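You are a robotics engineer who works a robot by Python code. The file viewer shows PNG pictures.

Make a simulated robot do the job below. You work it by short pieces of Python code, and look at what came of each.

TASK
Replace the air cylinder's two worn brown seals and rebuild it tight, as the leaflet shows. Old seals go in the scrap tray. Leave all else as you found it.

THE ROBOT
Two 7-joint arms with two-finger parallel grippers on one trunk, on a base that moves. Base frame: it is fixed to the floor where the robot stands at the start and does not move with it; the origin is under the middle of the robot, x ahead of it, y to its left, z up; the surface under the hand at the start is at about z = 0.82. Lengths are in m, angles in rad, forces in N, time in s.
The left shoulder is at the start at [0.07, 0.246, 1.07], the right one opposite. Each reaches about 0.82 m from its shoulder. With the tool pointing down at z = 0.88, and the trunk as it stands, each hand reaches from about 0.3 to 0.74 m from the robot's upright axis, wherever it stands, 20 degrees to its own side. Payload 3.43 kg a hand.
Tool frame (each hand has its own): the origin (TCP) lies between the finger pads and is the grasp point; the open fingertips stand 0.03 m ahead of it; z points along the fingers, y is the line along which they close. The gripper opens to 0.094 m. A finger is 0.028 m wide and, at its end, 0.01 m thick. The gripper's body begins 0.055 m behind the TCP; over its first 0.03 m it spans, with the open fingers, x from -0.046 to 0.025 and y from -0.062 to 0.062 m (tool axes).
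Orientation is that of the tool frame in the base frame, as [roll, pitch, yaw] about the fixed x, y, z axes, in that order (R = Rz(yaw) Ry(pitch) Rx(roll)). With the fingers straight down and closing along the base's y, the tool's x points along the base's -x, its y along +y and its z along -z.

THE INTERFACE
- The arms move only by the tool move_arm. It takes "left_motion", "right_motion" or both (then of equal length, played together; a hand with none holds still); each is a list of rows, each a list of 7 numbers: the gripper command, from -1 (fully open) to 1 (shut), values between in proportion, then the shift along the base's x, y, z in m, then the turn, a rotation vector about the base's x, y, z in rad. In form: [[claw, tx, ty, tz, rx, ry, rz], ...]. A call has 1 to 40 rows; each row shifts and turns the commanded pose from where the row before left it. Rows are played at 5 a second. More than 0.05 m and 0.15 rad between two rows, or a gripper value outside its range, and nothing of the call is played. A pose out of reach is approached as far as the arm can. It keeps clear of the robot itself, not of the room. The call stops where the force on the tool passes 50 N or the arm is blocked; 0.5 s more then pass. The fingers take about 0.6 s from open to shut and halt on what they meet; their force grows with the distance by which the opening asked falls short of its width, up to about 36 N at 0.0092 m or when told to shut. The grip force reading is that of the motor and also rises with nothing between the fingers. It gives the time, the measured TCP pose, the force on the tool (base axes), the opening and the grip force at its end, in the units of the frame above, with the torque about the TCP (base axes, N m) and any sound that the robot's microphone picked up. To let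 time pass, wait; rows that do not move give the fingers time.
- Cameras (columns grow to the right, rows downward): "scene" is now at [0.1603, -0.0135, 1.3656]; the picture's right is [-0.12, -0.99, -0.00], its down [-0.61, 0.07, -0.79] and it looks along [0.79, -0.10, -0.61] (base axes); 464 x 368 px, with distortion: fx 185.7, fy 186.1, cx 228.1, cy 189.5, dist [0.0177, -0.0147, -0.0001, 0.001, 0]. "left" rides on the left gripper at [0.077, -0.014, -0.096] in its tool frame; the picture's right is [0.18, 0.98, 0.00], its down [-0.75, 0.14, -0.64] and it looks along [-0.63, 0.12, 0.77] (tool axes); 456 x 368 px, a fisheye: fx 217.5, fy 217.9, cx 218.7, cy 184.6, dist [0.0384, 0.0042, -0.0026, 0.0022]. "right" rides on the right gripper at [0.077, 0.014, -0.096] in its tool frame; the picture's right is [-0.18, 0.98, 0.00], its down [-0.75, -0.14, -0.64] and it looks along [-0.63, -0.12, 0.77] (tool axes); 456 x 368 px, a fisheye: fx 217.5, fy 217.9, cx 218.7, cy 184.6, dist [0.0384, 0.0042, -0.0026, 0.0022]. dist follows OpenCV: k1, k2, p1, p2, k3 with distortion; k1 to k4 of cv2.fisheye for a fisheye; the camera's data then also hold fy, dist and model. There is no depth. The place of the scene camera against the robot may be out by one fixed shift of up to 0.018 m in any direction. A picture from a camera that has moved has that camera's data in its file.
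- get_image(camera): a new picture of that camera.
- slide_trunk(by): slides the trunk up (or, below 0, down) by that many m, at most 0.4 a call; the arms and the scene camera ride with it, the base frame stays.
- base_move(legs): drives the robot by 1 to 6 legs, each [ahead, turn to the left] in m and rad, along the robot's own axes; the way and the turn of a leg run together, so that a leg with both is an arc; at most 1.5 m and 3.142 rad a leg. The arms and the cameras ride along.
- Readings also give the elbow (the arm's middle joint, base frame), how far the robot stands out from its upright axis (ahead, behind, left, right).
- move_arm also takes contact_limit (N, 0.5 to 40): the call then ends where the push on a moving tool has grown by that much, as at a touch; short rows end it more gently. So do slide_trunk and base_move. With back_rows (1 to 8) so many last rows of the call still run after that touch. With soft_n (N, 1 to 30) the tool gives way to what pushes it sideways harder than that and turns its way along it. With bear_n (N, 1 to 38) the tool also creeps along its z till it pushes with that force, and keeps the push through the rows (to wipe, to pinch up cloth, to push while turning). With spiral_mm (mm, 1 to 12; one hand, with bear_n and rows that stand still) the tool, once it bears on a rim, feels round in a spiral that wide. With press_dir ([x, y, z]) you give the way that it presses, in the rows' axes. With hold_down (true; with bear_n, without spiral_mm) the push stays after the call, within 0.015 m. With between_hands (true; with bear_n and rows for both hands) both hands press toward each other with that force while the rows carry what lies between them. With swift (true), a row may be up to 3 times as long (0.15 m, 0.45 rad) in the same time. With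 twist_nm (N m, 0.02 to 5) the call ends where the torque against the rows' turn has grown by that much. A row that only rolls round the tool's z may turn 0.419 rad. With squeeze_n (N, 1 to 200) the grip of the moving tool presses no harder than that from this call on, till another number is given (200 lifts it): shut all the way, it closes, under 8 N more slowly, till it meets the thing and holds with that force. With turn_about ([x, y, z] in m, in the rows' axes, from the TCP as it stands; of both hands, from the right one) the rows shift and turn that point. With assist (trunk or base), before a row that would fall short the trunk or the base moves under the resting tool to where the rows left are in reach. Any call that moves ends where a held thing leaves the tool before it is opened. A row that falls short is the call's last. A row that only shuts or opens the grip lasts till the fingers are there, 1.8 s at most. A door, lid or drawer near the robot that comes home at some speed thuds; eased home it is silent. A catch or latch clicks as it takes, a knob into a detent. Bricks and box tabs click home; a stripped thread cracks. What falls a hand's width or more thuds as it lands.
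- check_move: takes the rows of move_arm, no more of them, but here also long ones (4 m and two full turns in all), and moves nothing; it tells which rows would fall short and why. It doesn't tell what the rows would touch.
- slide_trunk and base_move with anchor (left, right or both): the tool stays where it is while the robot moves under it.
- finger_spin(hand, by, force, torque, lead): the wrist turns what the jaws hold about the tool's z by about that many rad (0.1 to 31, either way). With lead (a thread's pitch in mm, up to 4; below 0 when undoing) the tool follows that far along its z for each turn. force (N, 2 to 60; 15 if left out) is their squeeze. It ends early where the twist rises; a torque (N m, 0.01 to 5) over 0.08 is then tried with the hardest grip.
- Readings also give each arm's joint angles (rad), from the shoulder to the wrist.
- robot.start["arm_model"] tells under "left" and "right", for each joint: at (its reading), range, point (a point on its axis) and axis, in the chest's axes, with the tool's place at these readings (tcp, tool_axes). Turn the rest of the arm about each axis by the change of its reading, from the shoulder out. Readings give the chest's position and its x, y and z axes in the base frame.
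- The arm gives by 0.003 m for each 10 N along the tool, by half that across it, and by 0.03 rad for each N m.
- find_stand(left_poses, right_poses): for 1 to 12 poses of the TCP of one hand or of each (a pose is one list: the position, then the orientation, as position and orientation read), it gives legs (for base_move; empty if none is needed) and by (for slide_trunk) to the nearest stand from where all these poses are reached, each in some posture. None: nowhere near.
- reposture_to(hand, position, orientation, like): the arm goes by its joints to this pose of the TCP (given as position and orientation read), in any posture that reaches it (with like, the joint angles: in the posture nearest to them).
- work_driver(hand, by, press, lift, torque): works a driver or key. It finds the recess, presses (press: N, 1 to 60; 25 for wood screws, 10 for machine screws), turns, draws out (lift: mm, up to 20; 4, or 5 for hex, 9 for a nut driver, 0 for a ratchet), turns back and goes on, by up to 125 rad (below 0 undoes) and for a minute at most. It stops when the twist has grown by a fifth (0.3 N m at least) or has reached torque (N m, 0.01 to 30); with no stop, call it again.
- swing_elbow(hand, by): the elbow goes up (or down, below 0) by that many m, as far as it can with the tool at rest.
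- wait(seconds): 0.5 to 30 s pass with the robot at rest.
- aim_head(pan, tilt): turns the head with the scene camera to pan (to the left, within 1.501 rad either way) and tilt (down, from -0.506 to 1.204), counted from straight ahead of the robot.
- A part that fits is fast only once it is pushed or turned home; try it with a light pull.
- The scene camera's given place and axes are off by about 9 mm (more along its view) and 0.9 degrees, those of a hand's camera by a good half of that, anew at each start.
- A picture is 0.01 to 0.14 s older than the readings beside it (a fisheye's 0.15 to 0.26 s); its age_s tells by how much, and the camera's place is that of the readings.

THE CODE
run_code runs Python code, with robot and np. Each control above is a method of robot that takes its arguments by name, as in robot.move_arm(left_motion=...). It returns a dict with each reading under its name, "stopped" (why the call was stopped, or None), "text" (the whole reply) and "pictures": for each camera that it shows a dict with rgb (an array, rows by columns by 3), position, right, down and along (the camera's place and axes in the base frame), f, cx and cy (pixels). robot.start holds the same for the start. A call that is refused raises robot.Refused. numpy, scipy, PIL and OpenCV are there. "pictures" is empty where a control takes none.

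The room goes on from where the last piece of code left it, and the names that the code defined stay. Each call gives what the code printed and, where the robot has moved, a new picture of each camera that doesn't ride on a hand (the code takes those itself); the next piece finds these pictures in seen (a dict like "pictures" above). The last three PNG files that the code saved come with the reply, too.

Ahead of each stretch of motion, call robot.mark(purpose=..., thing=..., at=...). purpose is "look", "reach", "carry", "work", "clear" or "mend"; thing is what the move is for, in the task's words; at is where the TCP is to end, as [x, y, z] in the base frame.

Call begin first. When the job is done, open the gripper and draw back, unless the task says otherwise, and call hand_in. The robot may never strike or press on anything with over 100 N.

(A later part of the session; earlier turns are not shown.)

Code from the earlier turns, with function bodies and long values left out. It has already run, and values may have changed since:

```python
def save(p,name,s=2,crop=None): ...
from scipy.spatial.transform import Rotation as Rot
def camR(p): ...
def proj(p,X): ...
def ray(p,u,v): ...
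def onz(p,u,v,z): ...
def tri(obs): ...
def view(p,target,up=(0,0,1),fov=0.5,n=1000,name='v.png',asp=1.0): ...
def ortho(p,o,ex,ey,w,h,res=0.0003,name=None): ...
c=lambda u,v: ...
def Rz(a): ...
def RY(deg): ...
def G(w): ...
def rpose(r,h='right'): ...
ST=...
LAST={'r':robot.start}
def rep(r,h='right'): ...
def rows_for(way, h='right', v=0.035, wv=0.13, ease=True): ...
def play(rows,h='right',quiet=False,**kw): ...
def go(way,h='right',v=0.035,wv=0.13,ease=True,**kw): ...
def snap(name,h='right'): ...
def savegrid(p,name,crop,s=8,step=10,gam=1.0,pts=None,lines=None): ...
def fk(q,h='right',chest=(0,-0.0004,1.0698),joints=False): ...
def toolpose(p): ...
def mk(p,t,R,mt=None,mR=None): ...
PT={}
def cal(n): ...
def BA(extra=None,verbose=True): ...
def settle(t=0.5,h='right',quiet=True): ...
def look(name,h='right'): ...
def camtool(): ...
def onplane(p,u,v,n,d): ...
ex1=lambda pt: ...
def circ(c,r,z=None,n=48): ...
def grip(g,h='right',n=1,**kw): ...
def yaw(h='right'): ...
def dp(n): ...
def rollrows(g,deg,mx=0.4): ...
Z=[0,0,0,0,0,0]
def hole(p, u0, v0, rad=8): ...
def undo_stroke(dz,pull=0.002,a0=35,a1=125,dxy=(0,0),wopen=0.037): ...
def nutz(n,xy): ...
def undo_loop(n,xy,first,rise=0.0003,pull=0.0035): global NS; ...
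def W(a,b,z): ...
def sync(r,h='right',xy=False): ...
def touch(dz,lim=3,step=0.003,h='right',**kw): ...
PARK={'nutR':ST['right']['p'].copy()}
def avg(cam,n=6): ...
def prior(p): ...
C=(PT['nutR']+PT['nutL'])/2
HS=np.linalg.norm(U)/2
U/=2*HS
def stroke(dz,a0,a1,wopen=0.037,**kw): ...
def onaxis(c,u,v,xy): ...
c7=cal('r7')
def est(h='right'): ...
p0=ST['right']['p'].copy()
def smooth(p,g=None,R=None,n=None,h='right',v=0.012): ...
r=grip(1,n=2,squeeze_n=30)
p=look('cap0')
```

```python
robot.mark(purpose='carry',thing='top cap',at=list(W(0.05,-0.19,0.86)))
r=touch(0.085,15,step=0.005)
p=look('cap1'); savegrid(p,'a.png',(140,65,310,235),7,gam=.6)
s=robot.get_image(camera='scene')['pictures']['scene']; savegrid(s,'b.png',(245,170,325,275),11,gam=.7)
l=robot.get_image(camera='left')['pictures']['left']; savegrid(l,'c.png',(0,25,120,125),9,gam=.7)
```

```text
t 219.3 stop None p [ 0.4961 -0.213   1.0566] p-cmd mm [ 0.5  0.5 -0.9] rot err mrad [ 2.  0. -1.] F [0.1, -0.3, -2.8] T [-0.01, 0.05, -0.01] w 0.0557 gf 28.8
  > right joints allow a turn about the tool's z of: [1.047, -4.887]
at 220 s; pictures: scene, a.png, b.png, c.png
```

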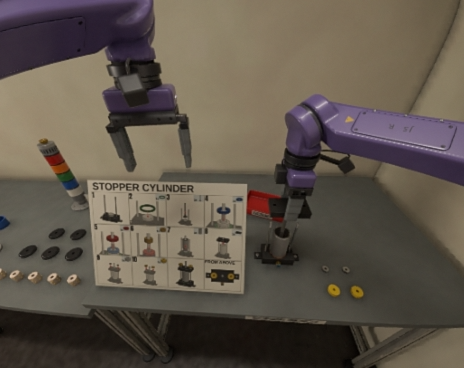

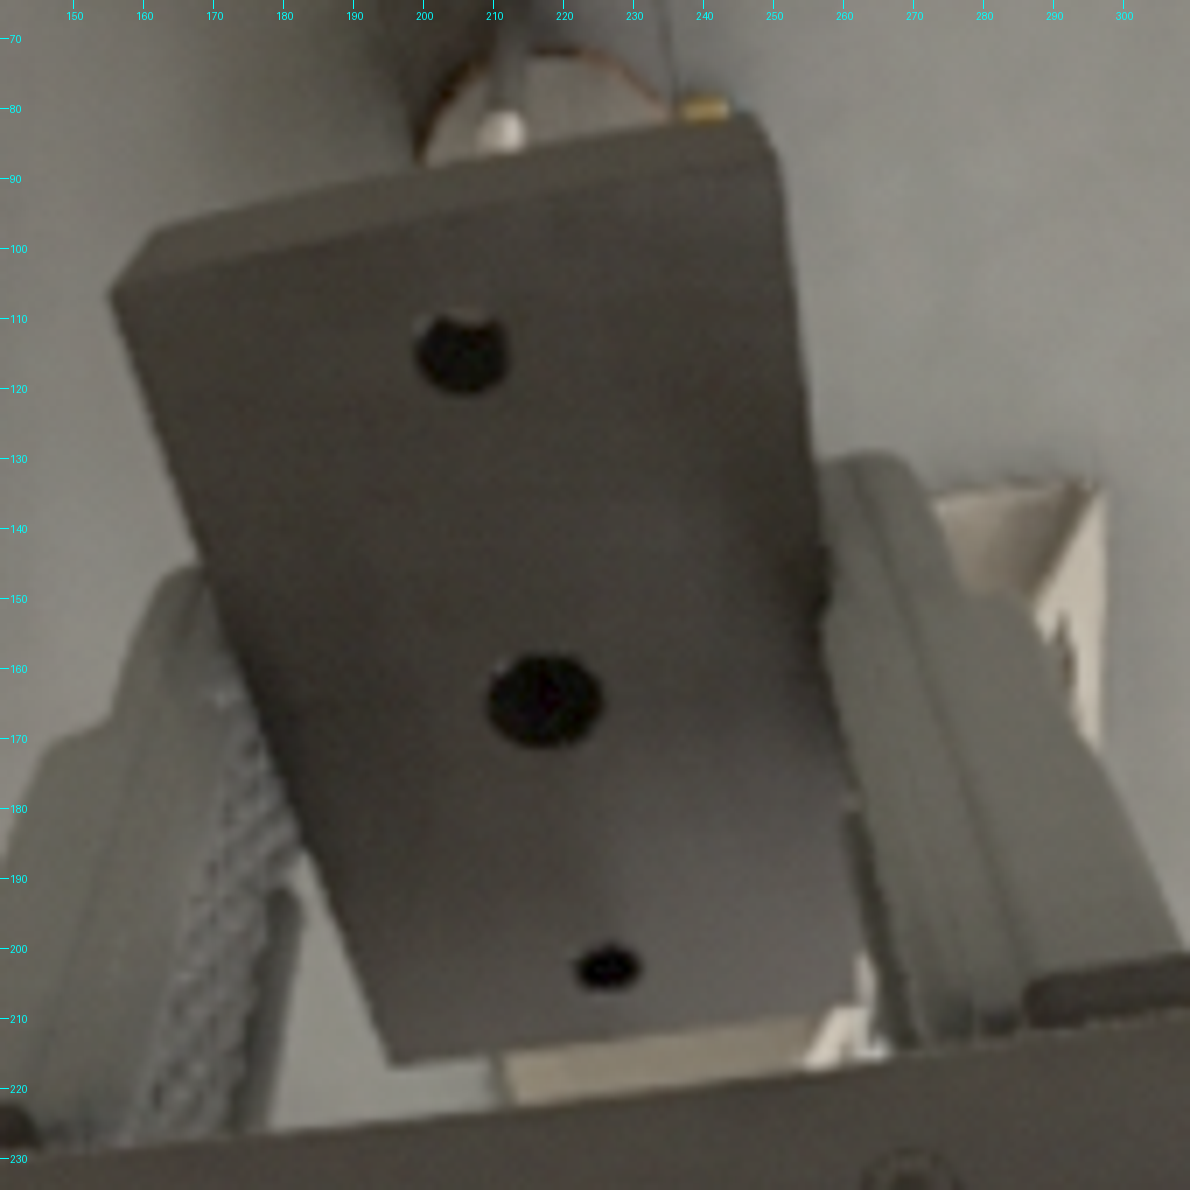

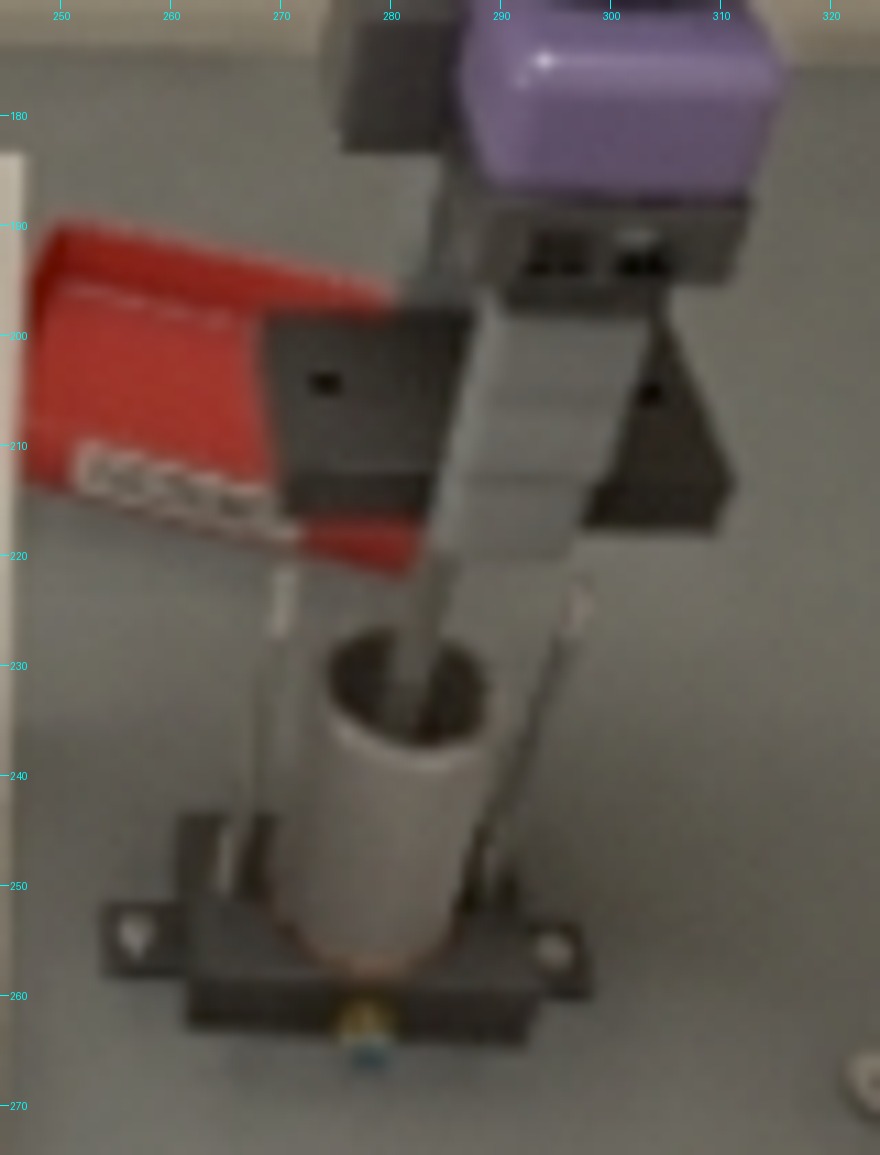

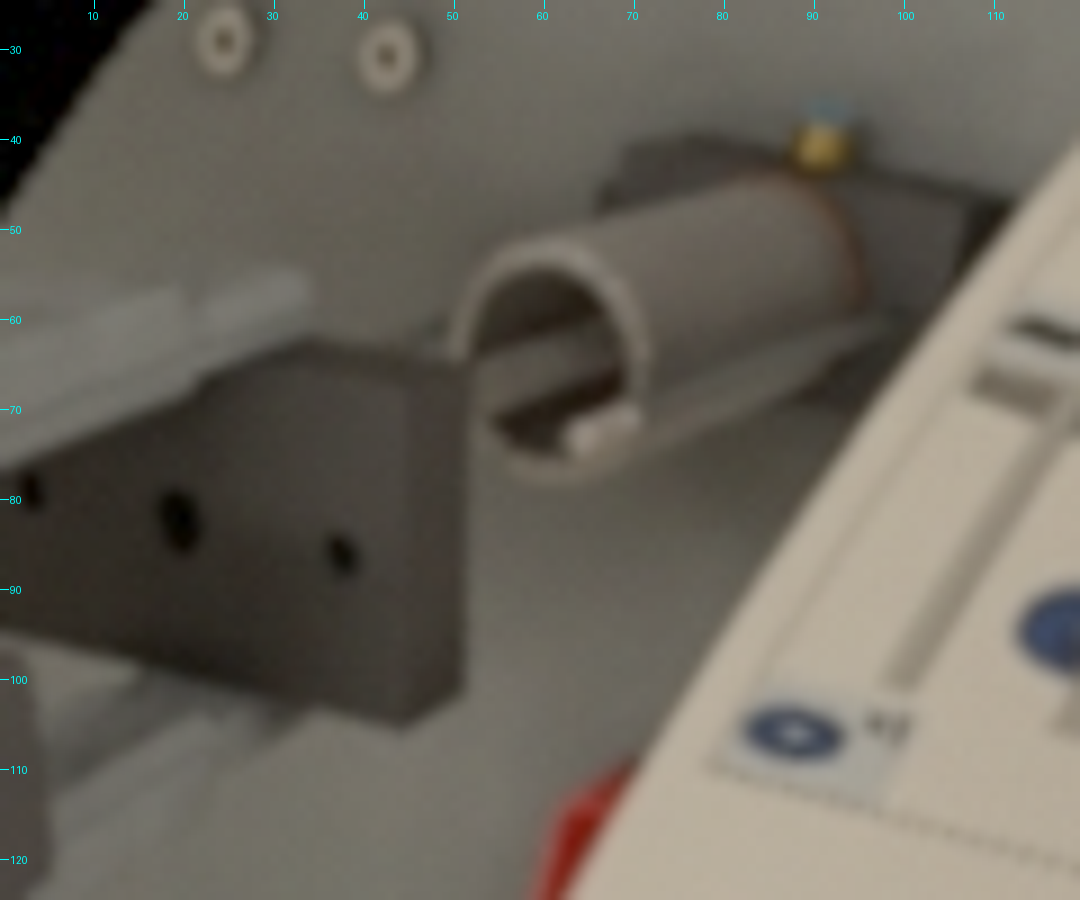

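```python
r=go([(W(0,-0.015,1.068),None,1),(W(0.02,-0.11,1.06),None,1),(W(0.06,-0.17,0.98),None,1),(W(0.06,-0.17,0.875),None,1)])
r=touch(-0.032,3.5)
PARK['cap']=ST['right']['p'].copy()
p=look('cap2'); dp('cap2'); savegrid(p,'a.png',(140,65,310,235),7,gam=.6)
s=robot.get_image(camera='scene')['pictures']['scene']; savegrid(s,'b.png',(245,190,385,310),8,gam=.7)
```

```text
t 222.7 stop None p [ 0.5224 -0.3927  0.8752] p-cmd mm [ 0.2 -0.9  0.2] rot err mrad [ 4. -0. -1.] F [0.2, 0.0, -2.5] T [0.01, -0.02, -0.01] w 0.0557 gf 28.7
  > right joints allow a turn about the tool's z of: [1.222, -4.712]
t 224.9 stop stopped in row 8 (right hand): the force on the tool changed by as much as was asked; the commanded pose now lies on the row's line, as far along as the tool got p [ 0.5234 -0.3907  0.856 ] p-cmd mm [1.2 1.1 0. ] rot err mrad [ 2.  0. -1.] F [0.7, 0.0, -2.2] T [0.03, 0.0, 0.01] w 0.0557 gf 28.8
  > right joints allow a turn about the tool's z of: [1.222, -4.712]
  > stopped in row 8 (right hand): the force on the tool changed by as much as was asked; the commanded pose now lies on the row's line, as far along as the tool got
cap2 cam [0.8 1.3 1.8] [ 3.  -0.3  0.2] read [1.1 1.2 0. ] fk [0.2 1.  0.7]
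at 225 s; pictures: scene, a.png, b.png
```

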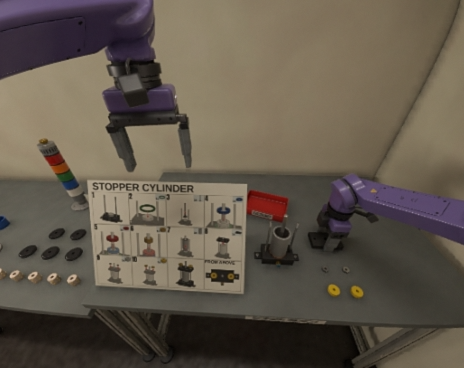

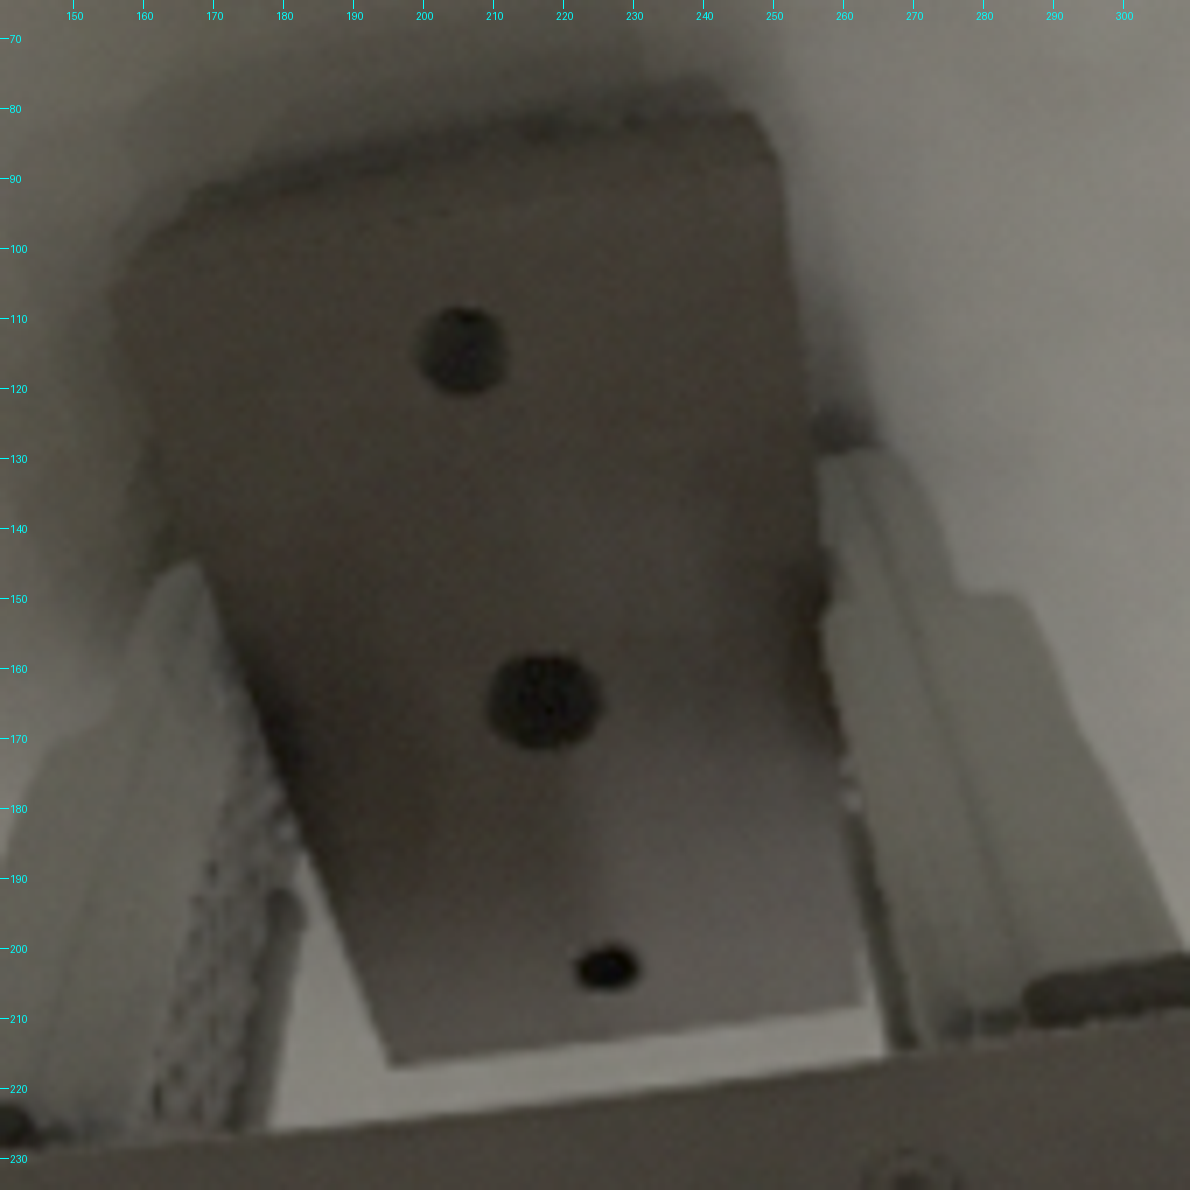

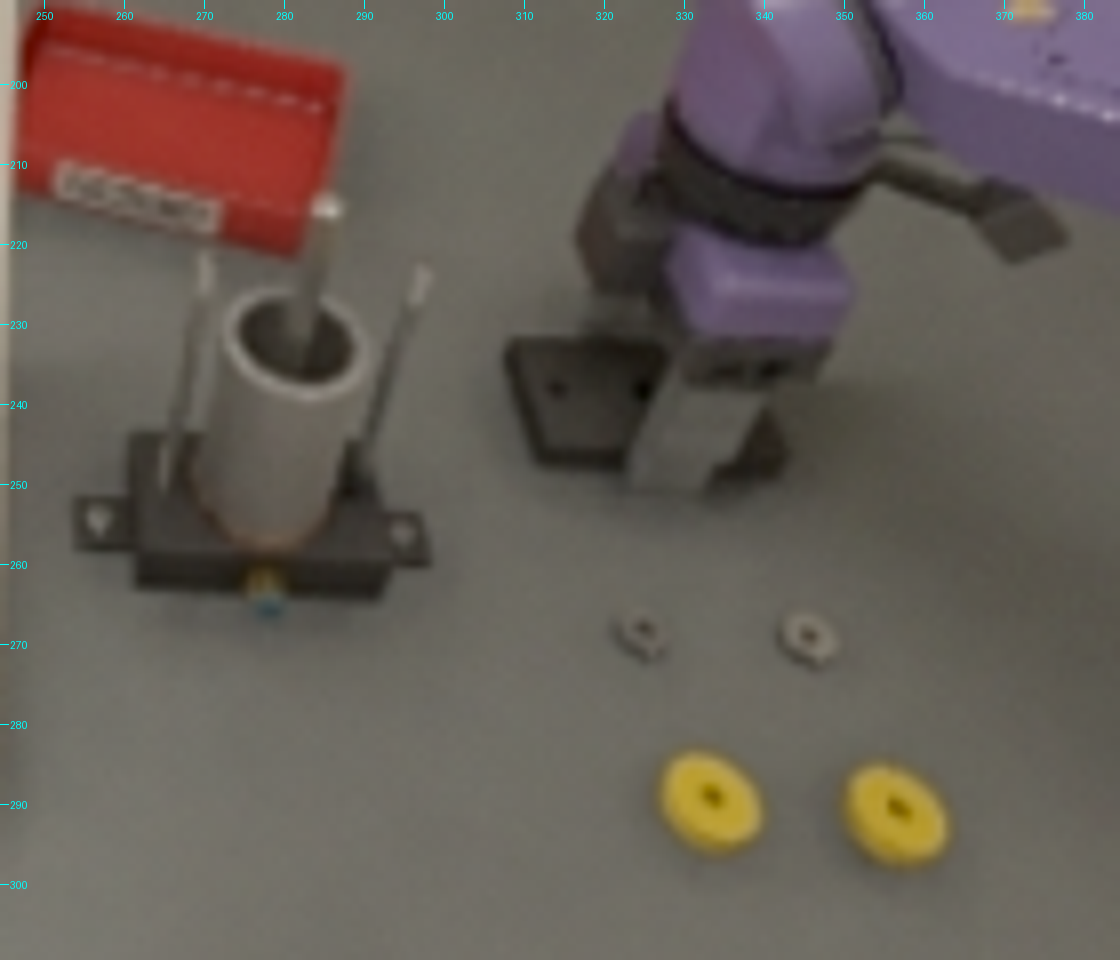

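```python
robot.mark(purpose='clear',thing='top cap',at=list(ST['right']['p']+[0,0,0.04]))
r=play([[1,0,0,-0.0008,0,0,0],[1]+Z,[G(0.07)]+Z],quiet=True)
robot.mark(purpose='reach',thing='barrel',at=list(W(0,0,0.959)))
p0=ST['right']['p'].copy()
r=go([(p0+[0,0,0.04],None,None),(W(0.02,-0.11,1.01),None,None),(W(0,-0.04,1.035),None,G(0.062)),(W(0,0,1.03),None,None)])
p=look('r10'); dp('r10'); savegrid(p,'b.png',(150,55,300,205),8,gam=.6,pts=proj(cal('r10'),[PT[k] for k in ['nutR','nutL','rod','boltR']]),lines=[proj(cal('r10'),circ(C,0.023,0.94))])
```

```text
t 229.0 stop None p [ 0.4951 -0.2141  1.0298] p-cmd mm [-0.5 -0.6 -0.2] rot err mrad [ 1.  0. -2.] F [-0.4, 0.1, 0.6] T [0.02, 0.01, 0.01] w 0.0616 gf 0.1
  > right joints allow a turn about the tool's z of: [1.047, -4.887]
r10 cam [-0.3 -0.3  1.6] [ 1.3 -0.7 -0.8] read [-0.4 -0.6 -0.3] fk [-0.8 -0.9  1.1]
at 229 s; pictures: scene, b.png
```

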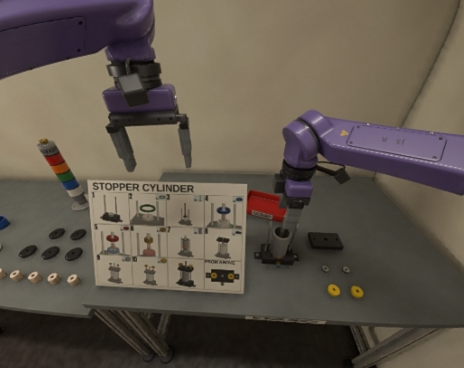

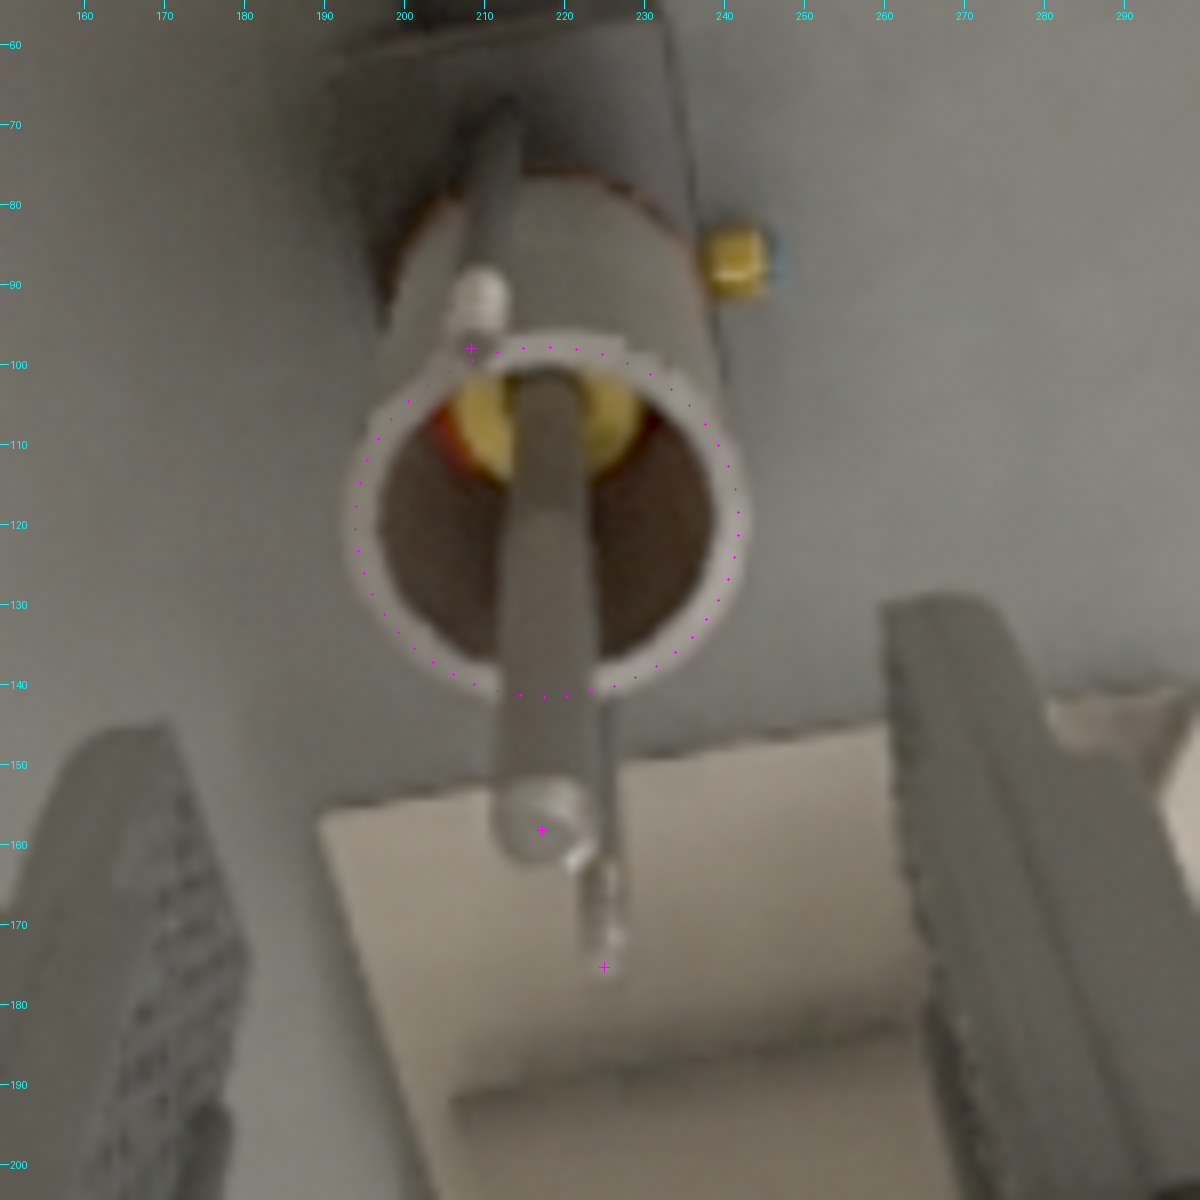

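```python
r=play(smooth(W(0,0,0.970),G(0.06),n=8),quiet=True)
r=touch(-0.0115,3,step=0.003)
r=grip(1,n=2,squeeze_n=30)
p=look('bar0'); dp('bar0'); savegrid(p,'a.png',(140,65,310,235),7,gam=.6)
```

```text
t 232.7 stop None p [ 0.4963 -0.2139  0.9597] p-cmd mm [ 0.7 -0.4  1.2] rot err mrad [ 2.  2. -1.] F [1.1, -0.9, -0.1] T [0.02, -0.01, -0.03] w 0.0603 gf 0.3
  > right joints allow a turn about the tool's z of: [0.873, -5.061]
t 233.6 stop None p [ 0.4957 -0.2138  0.9593] p-cmd mm [ 0.1 -0.3  0.8] rot err mrad [ 2.  2. -1.] F [-1.1, -0.9, 0.6] T [0.0, -0.03, 0.0] w 0.0494 gf 29.6
  > right joints allow a turn about the tool's z of: [0.873, -5.061]
bar0 cam [1.1 0.2 1. ] [2.  0.6 0.3] read [ 0.1 -0.3  0.8] fk [ 0.1 -0.7  0.8]
at 234 s; pictures: scene, a.png
```

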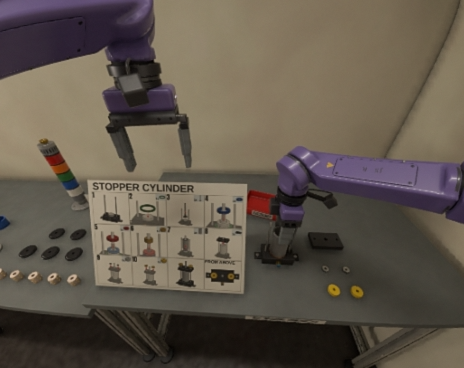

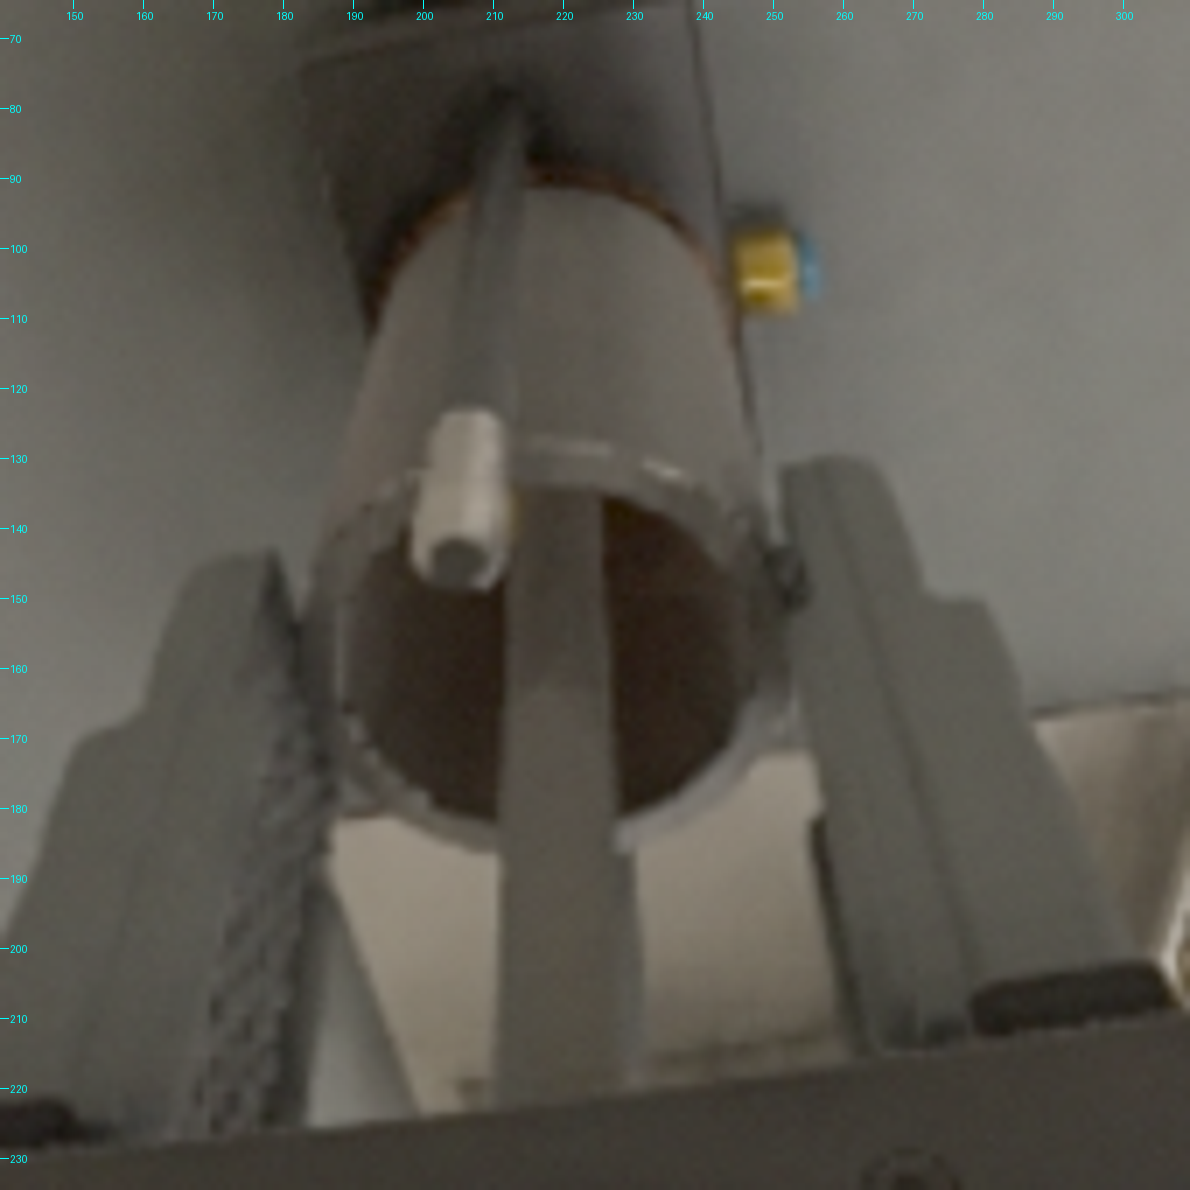

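```python
robot.mark(purpose='carry',thing='barrel',at=list(W(0.17,-0.20,0.93)))
r=touch(0.06,15,step=0.004)
p=look('bar1'); savegrid(p,'a.png',(140,55,310,235),7,gam=.6)
s=robot.get_image(camera='scene')['pictures']['scene']; savegrid(s,'b.png',(245,180,325,275),11,gam=.7)
l=robot.get_image(camera='left')['pictures']['left']; savegrid(l,'c.png',(0,25,120,125),9,gam=.7)
```

```text
t 237.6 stop None p [ 0.4962 -0.2131  1.0191] p-cmd mm [0.6 0.4 0.6] rot err mrad [ 2.  2. -1.] F [-0.2, 0.5, -1.3] T [0.02, 0.01, -0.04] w 0.0494 gf 29.2
  > right joints allow a turn about the tool's z of: [1.047, -4.887]
at 238 s; pictures: scene, a.png, b.png, c.png
```

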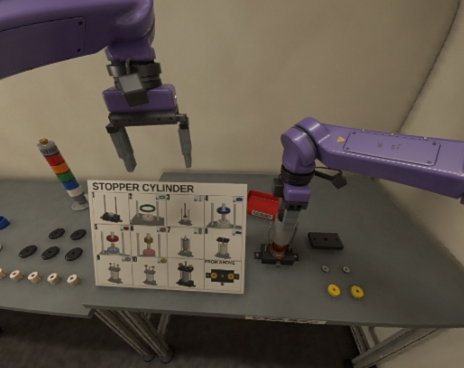

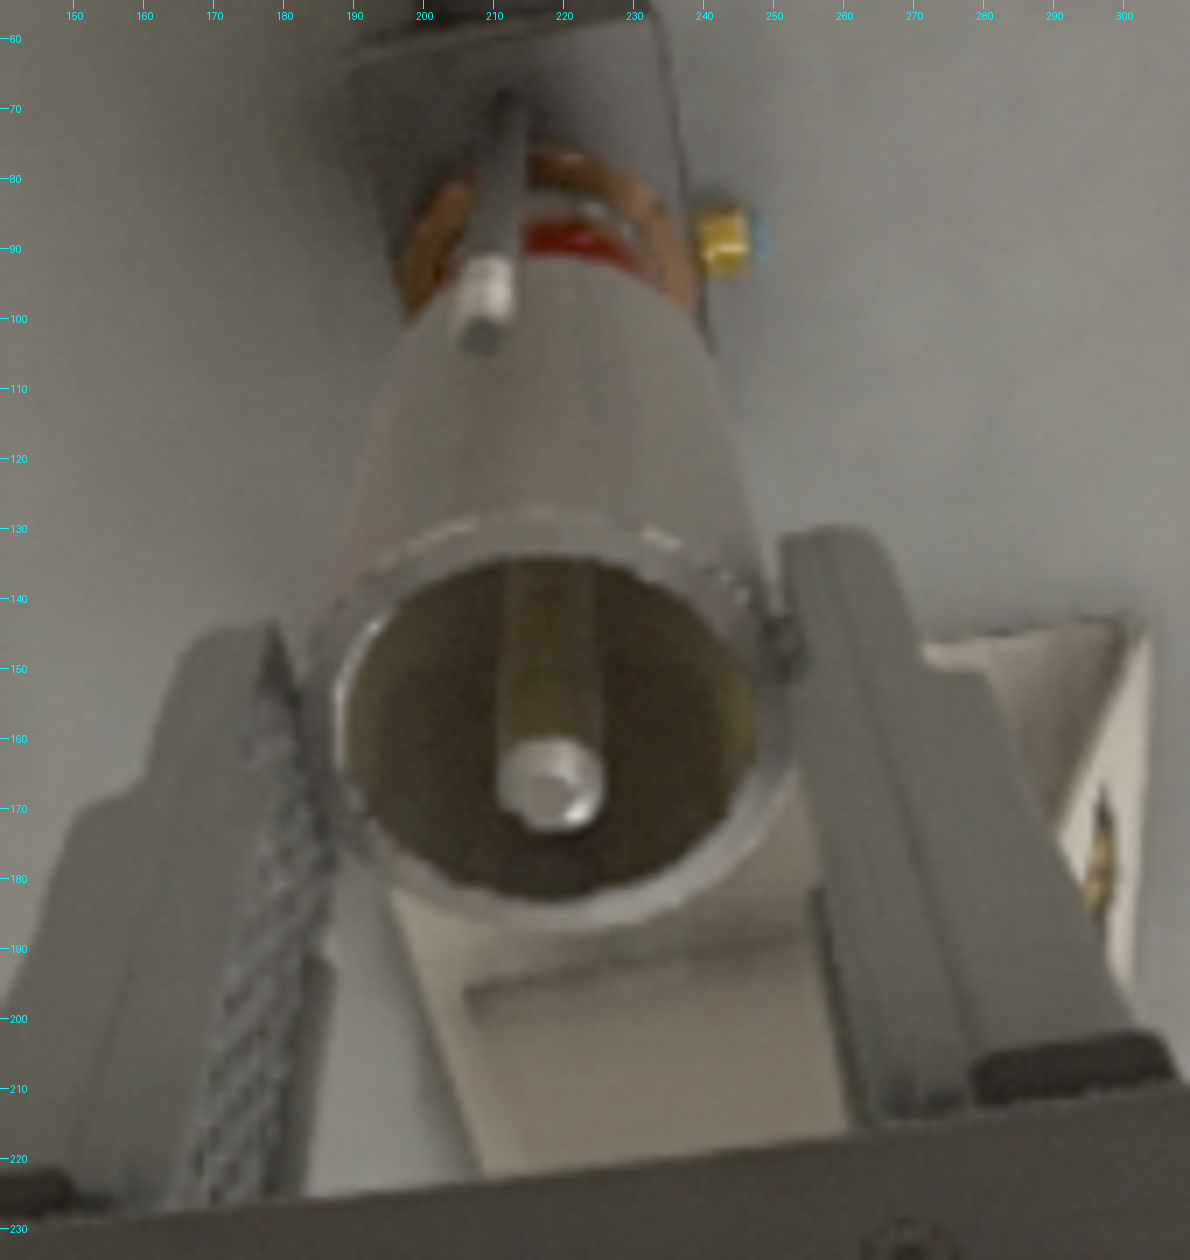

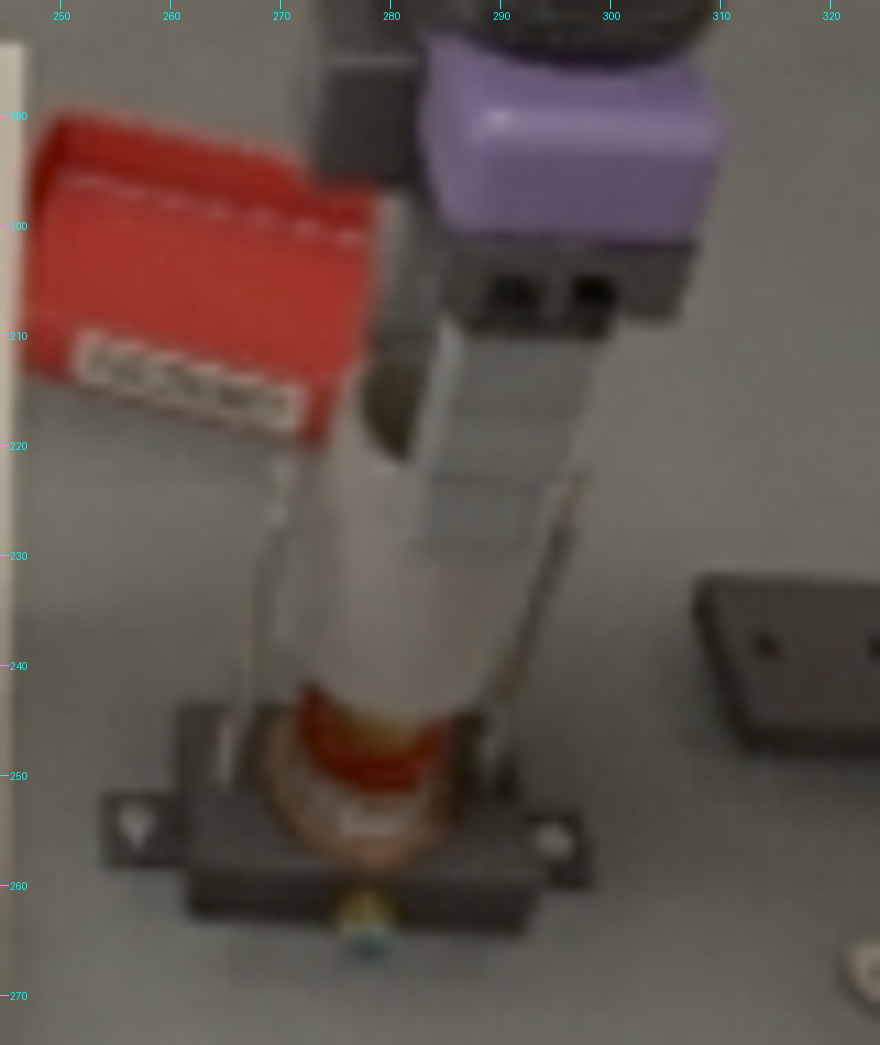

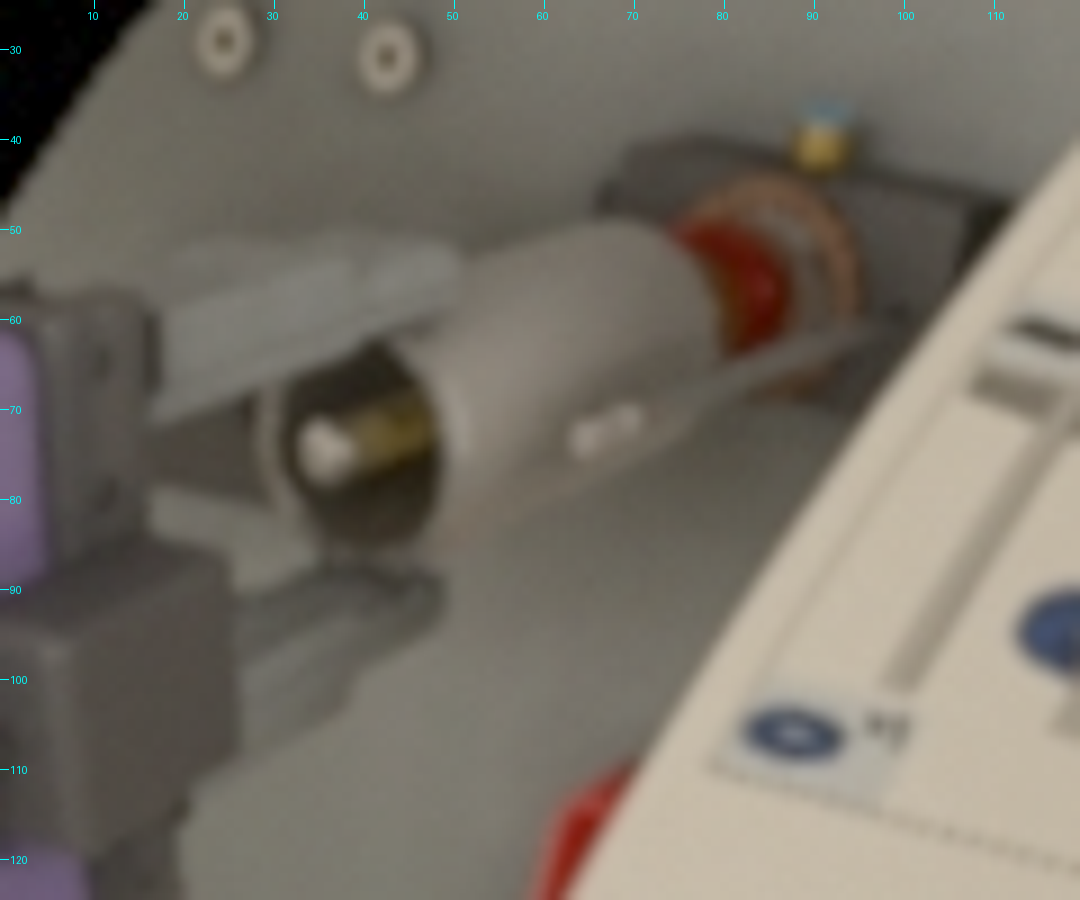

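```python
r=go([(W(0,0,1.135),None,1)],v=0.025)
r=go([(W(0.02,-0.04,1.14),None,1),(W(0.10,-0.14,1.10),None,1),(W(0.17,-0.20,1.0),None,1),(W(0.17,-0.20,0.948),None,1)])
r=touch(-0.03,3.5)
PARK['bar']=ST['right']['p'].copy()
p=look('bar2'); dp('bar2'); savegrid(p,'a.png',(140,65,310,235),7,gam=.6)
s=avg('scene',3); savegrid(s,'b.png',(250,205,310,275),15,gam=.7)
l=robot.get_image(camera='left')['pictures']['left']; savegrid(l,'c.png',(20,25,120,95),12,gam=.7)
```

```text
t 239.9 stop None p [ 0.4957 -0.2146  1.1367] p-cmd mm [ 0.1 -1.1  1.7] rot err mrad [ 2.  2. -1.] F [-0.3, 0.5, -0.9] T [-0.02, -0.02, 0.0] w 0.0494 gf 30.2
  > right joints allow a turn about the tool's z of: [1.222, -4.712]
t 243.1 stop None p [ 0.6242 -0.4408  0.9504] p-cmd mm [-0.3  1.4  2.4] rot err mrad [ 2.  2. -1.] F [-0.2, -0.3, -2.8] T [-0.03, -0.01, -0.03] w 0.0494 gf 29.0
  > right joints allow a turn about the tool's z of: [1.745, -4.189]
t 245.7 stop stopped in row 10 (right hand): the force on the tool changed by as much as was asked; the commanded pose now lies on the row's line, as far along as the tool got p [ 0.6237 -0.4421  0.9251] p-cmd mm [-0.8  0.1  0. ] rot err mrad [ 3.  3. -2.] F [-0.4, 0.1, -1.6] T [0.01, 0.01, 0.01] w 0.0494 gf 30.0
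  > right joints allow a turn about the tool's z of: [1.745, -4.189]
  > stopped in row 10 (right hand): the force on the tool changed by as much as was asked; the commanded pose now lies on the row's line, as far along as the tool got
bar2 cam [0.6 1.  0.1] [ 2.4 -0.8  1.2] read [-0.7  0.1 -0.1] fk [-0.4  0.9  0.2]
0.7999652517491255
at 246 s; pictures: scene, a.png, b.png, c.png
```

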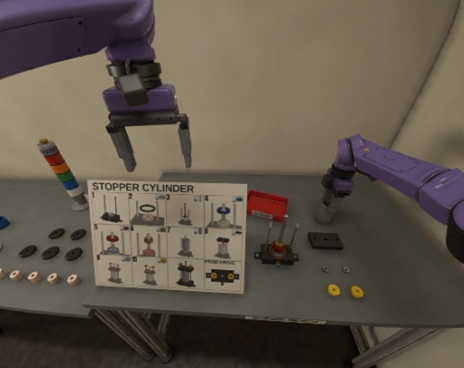

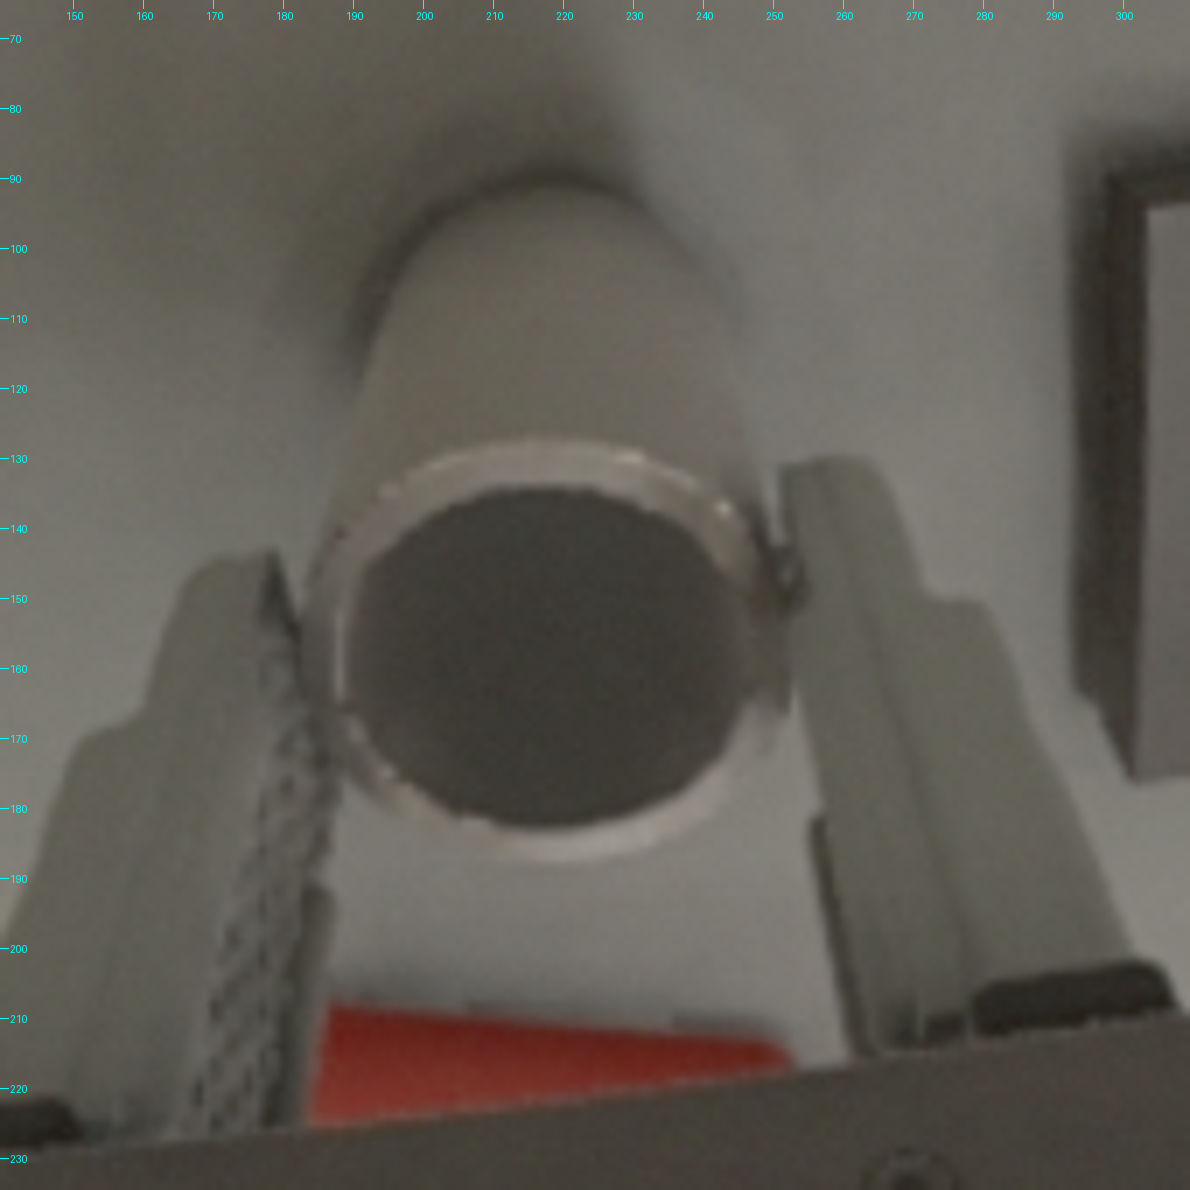

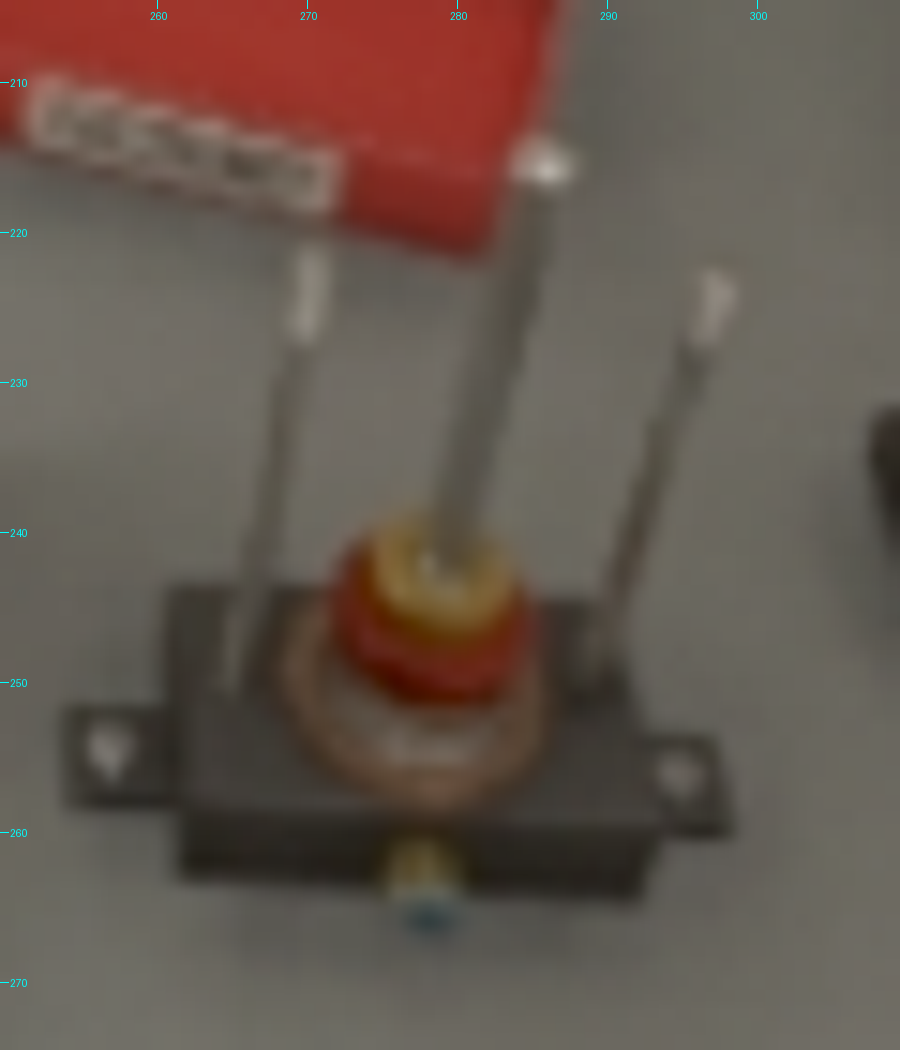

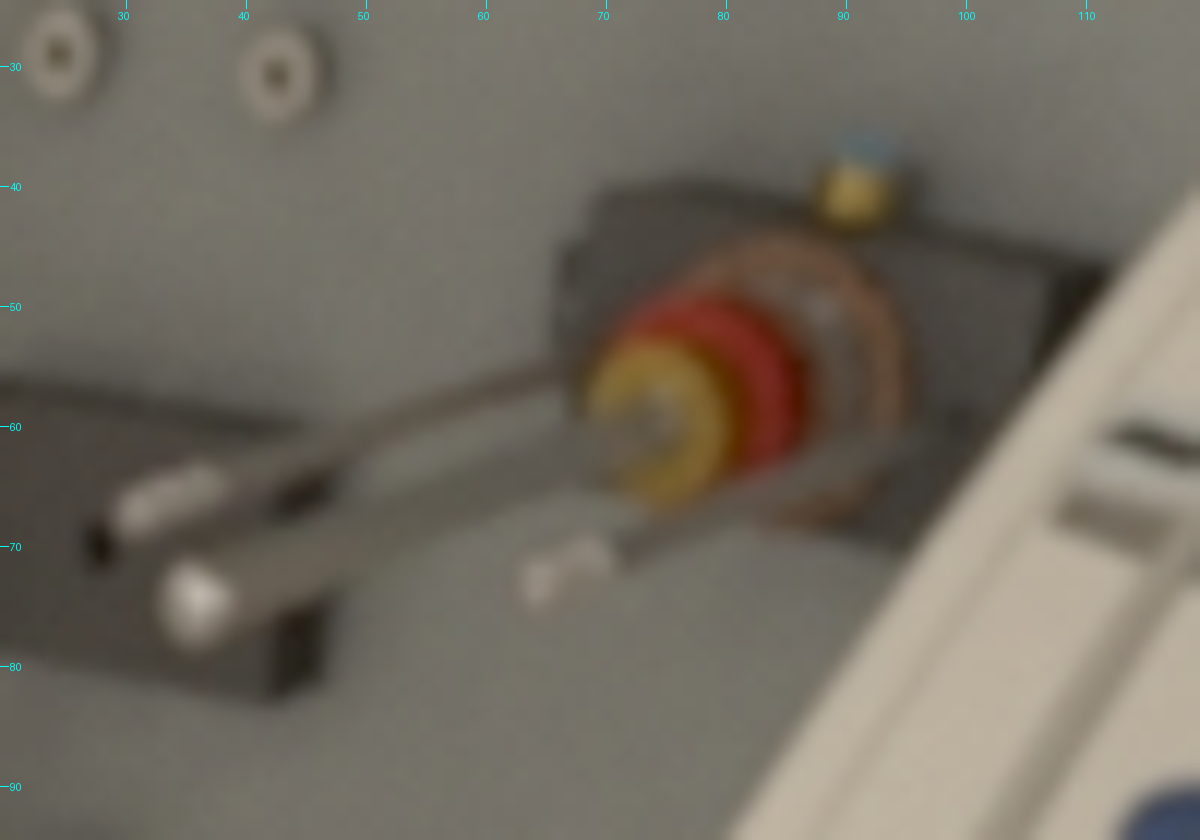

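```python
ZV=np.array([0,0,1.])
def RT(al=60,yawdeg=0):
    a=np.radians(al); u=Rz(np.radians(yawdeg))@U
    z=u*np.sin(a)-ZV*np.cos(a); x=u*np.cos(a)+ZV*np.sin(a); return np.array([x,np.cross(z,x),z]).T
KC=np.array([-0.0137,0,0.0303])
def TC(pc,R): return np.array(pc)-R@KC
RT0=RT(60)
p0=ST['right']['p'].copy()
way=[(p0+[0,0,0.05],None,G(0.064)),(W(0.13,-0.19,1.0),RY(130),None),(W(0.07,-0.17,1.0),RT(15,-60),None),(TC(W(0.0,-0.12,0.915),RT0),RT0,G(0.044))]
rows=rows_for(way); print(len(rows))
c=robot.check_move(right_motion=rows); print(c['text'])
rows2=rows_for(way+[(TC(W(0,0,0.85),RT0),None,None),(TC(W(0,0,1.03),RT0),None,None),(TC(W(-0.1,0.03,1.0),RT0),None,None),(TC(W(-0.1,0.03,0.82),RT0),None,None),(TC(W(0.19,0.02,0.9),RT0),None,None)],v=0.12,wv=0.3,ease=False); print(len(rows2))
c=robot.check_move(right_motion=rows2); print(c.keys(),c['text'])
print(LAST['r']['right_joint angles'],LAST['r']['right_elbow'],LAST['r']['stands out'])
```

```text
30
every row is in reach
20
dict_keys(['stopped', 'text', 'every row is in reach', 'pictures']) every row is in reach
[1.976, 0.726, 0.857, 0.887, 1.548, 1.737, 1.248] [0.292, -0.4204, 1.1432] [0.681, 0.272, 0.315, 0.542]
at 246 s; pictures: scene
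```

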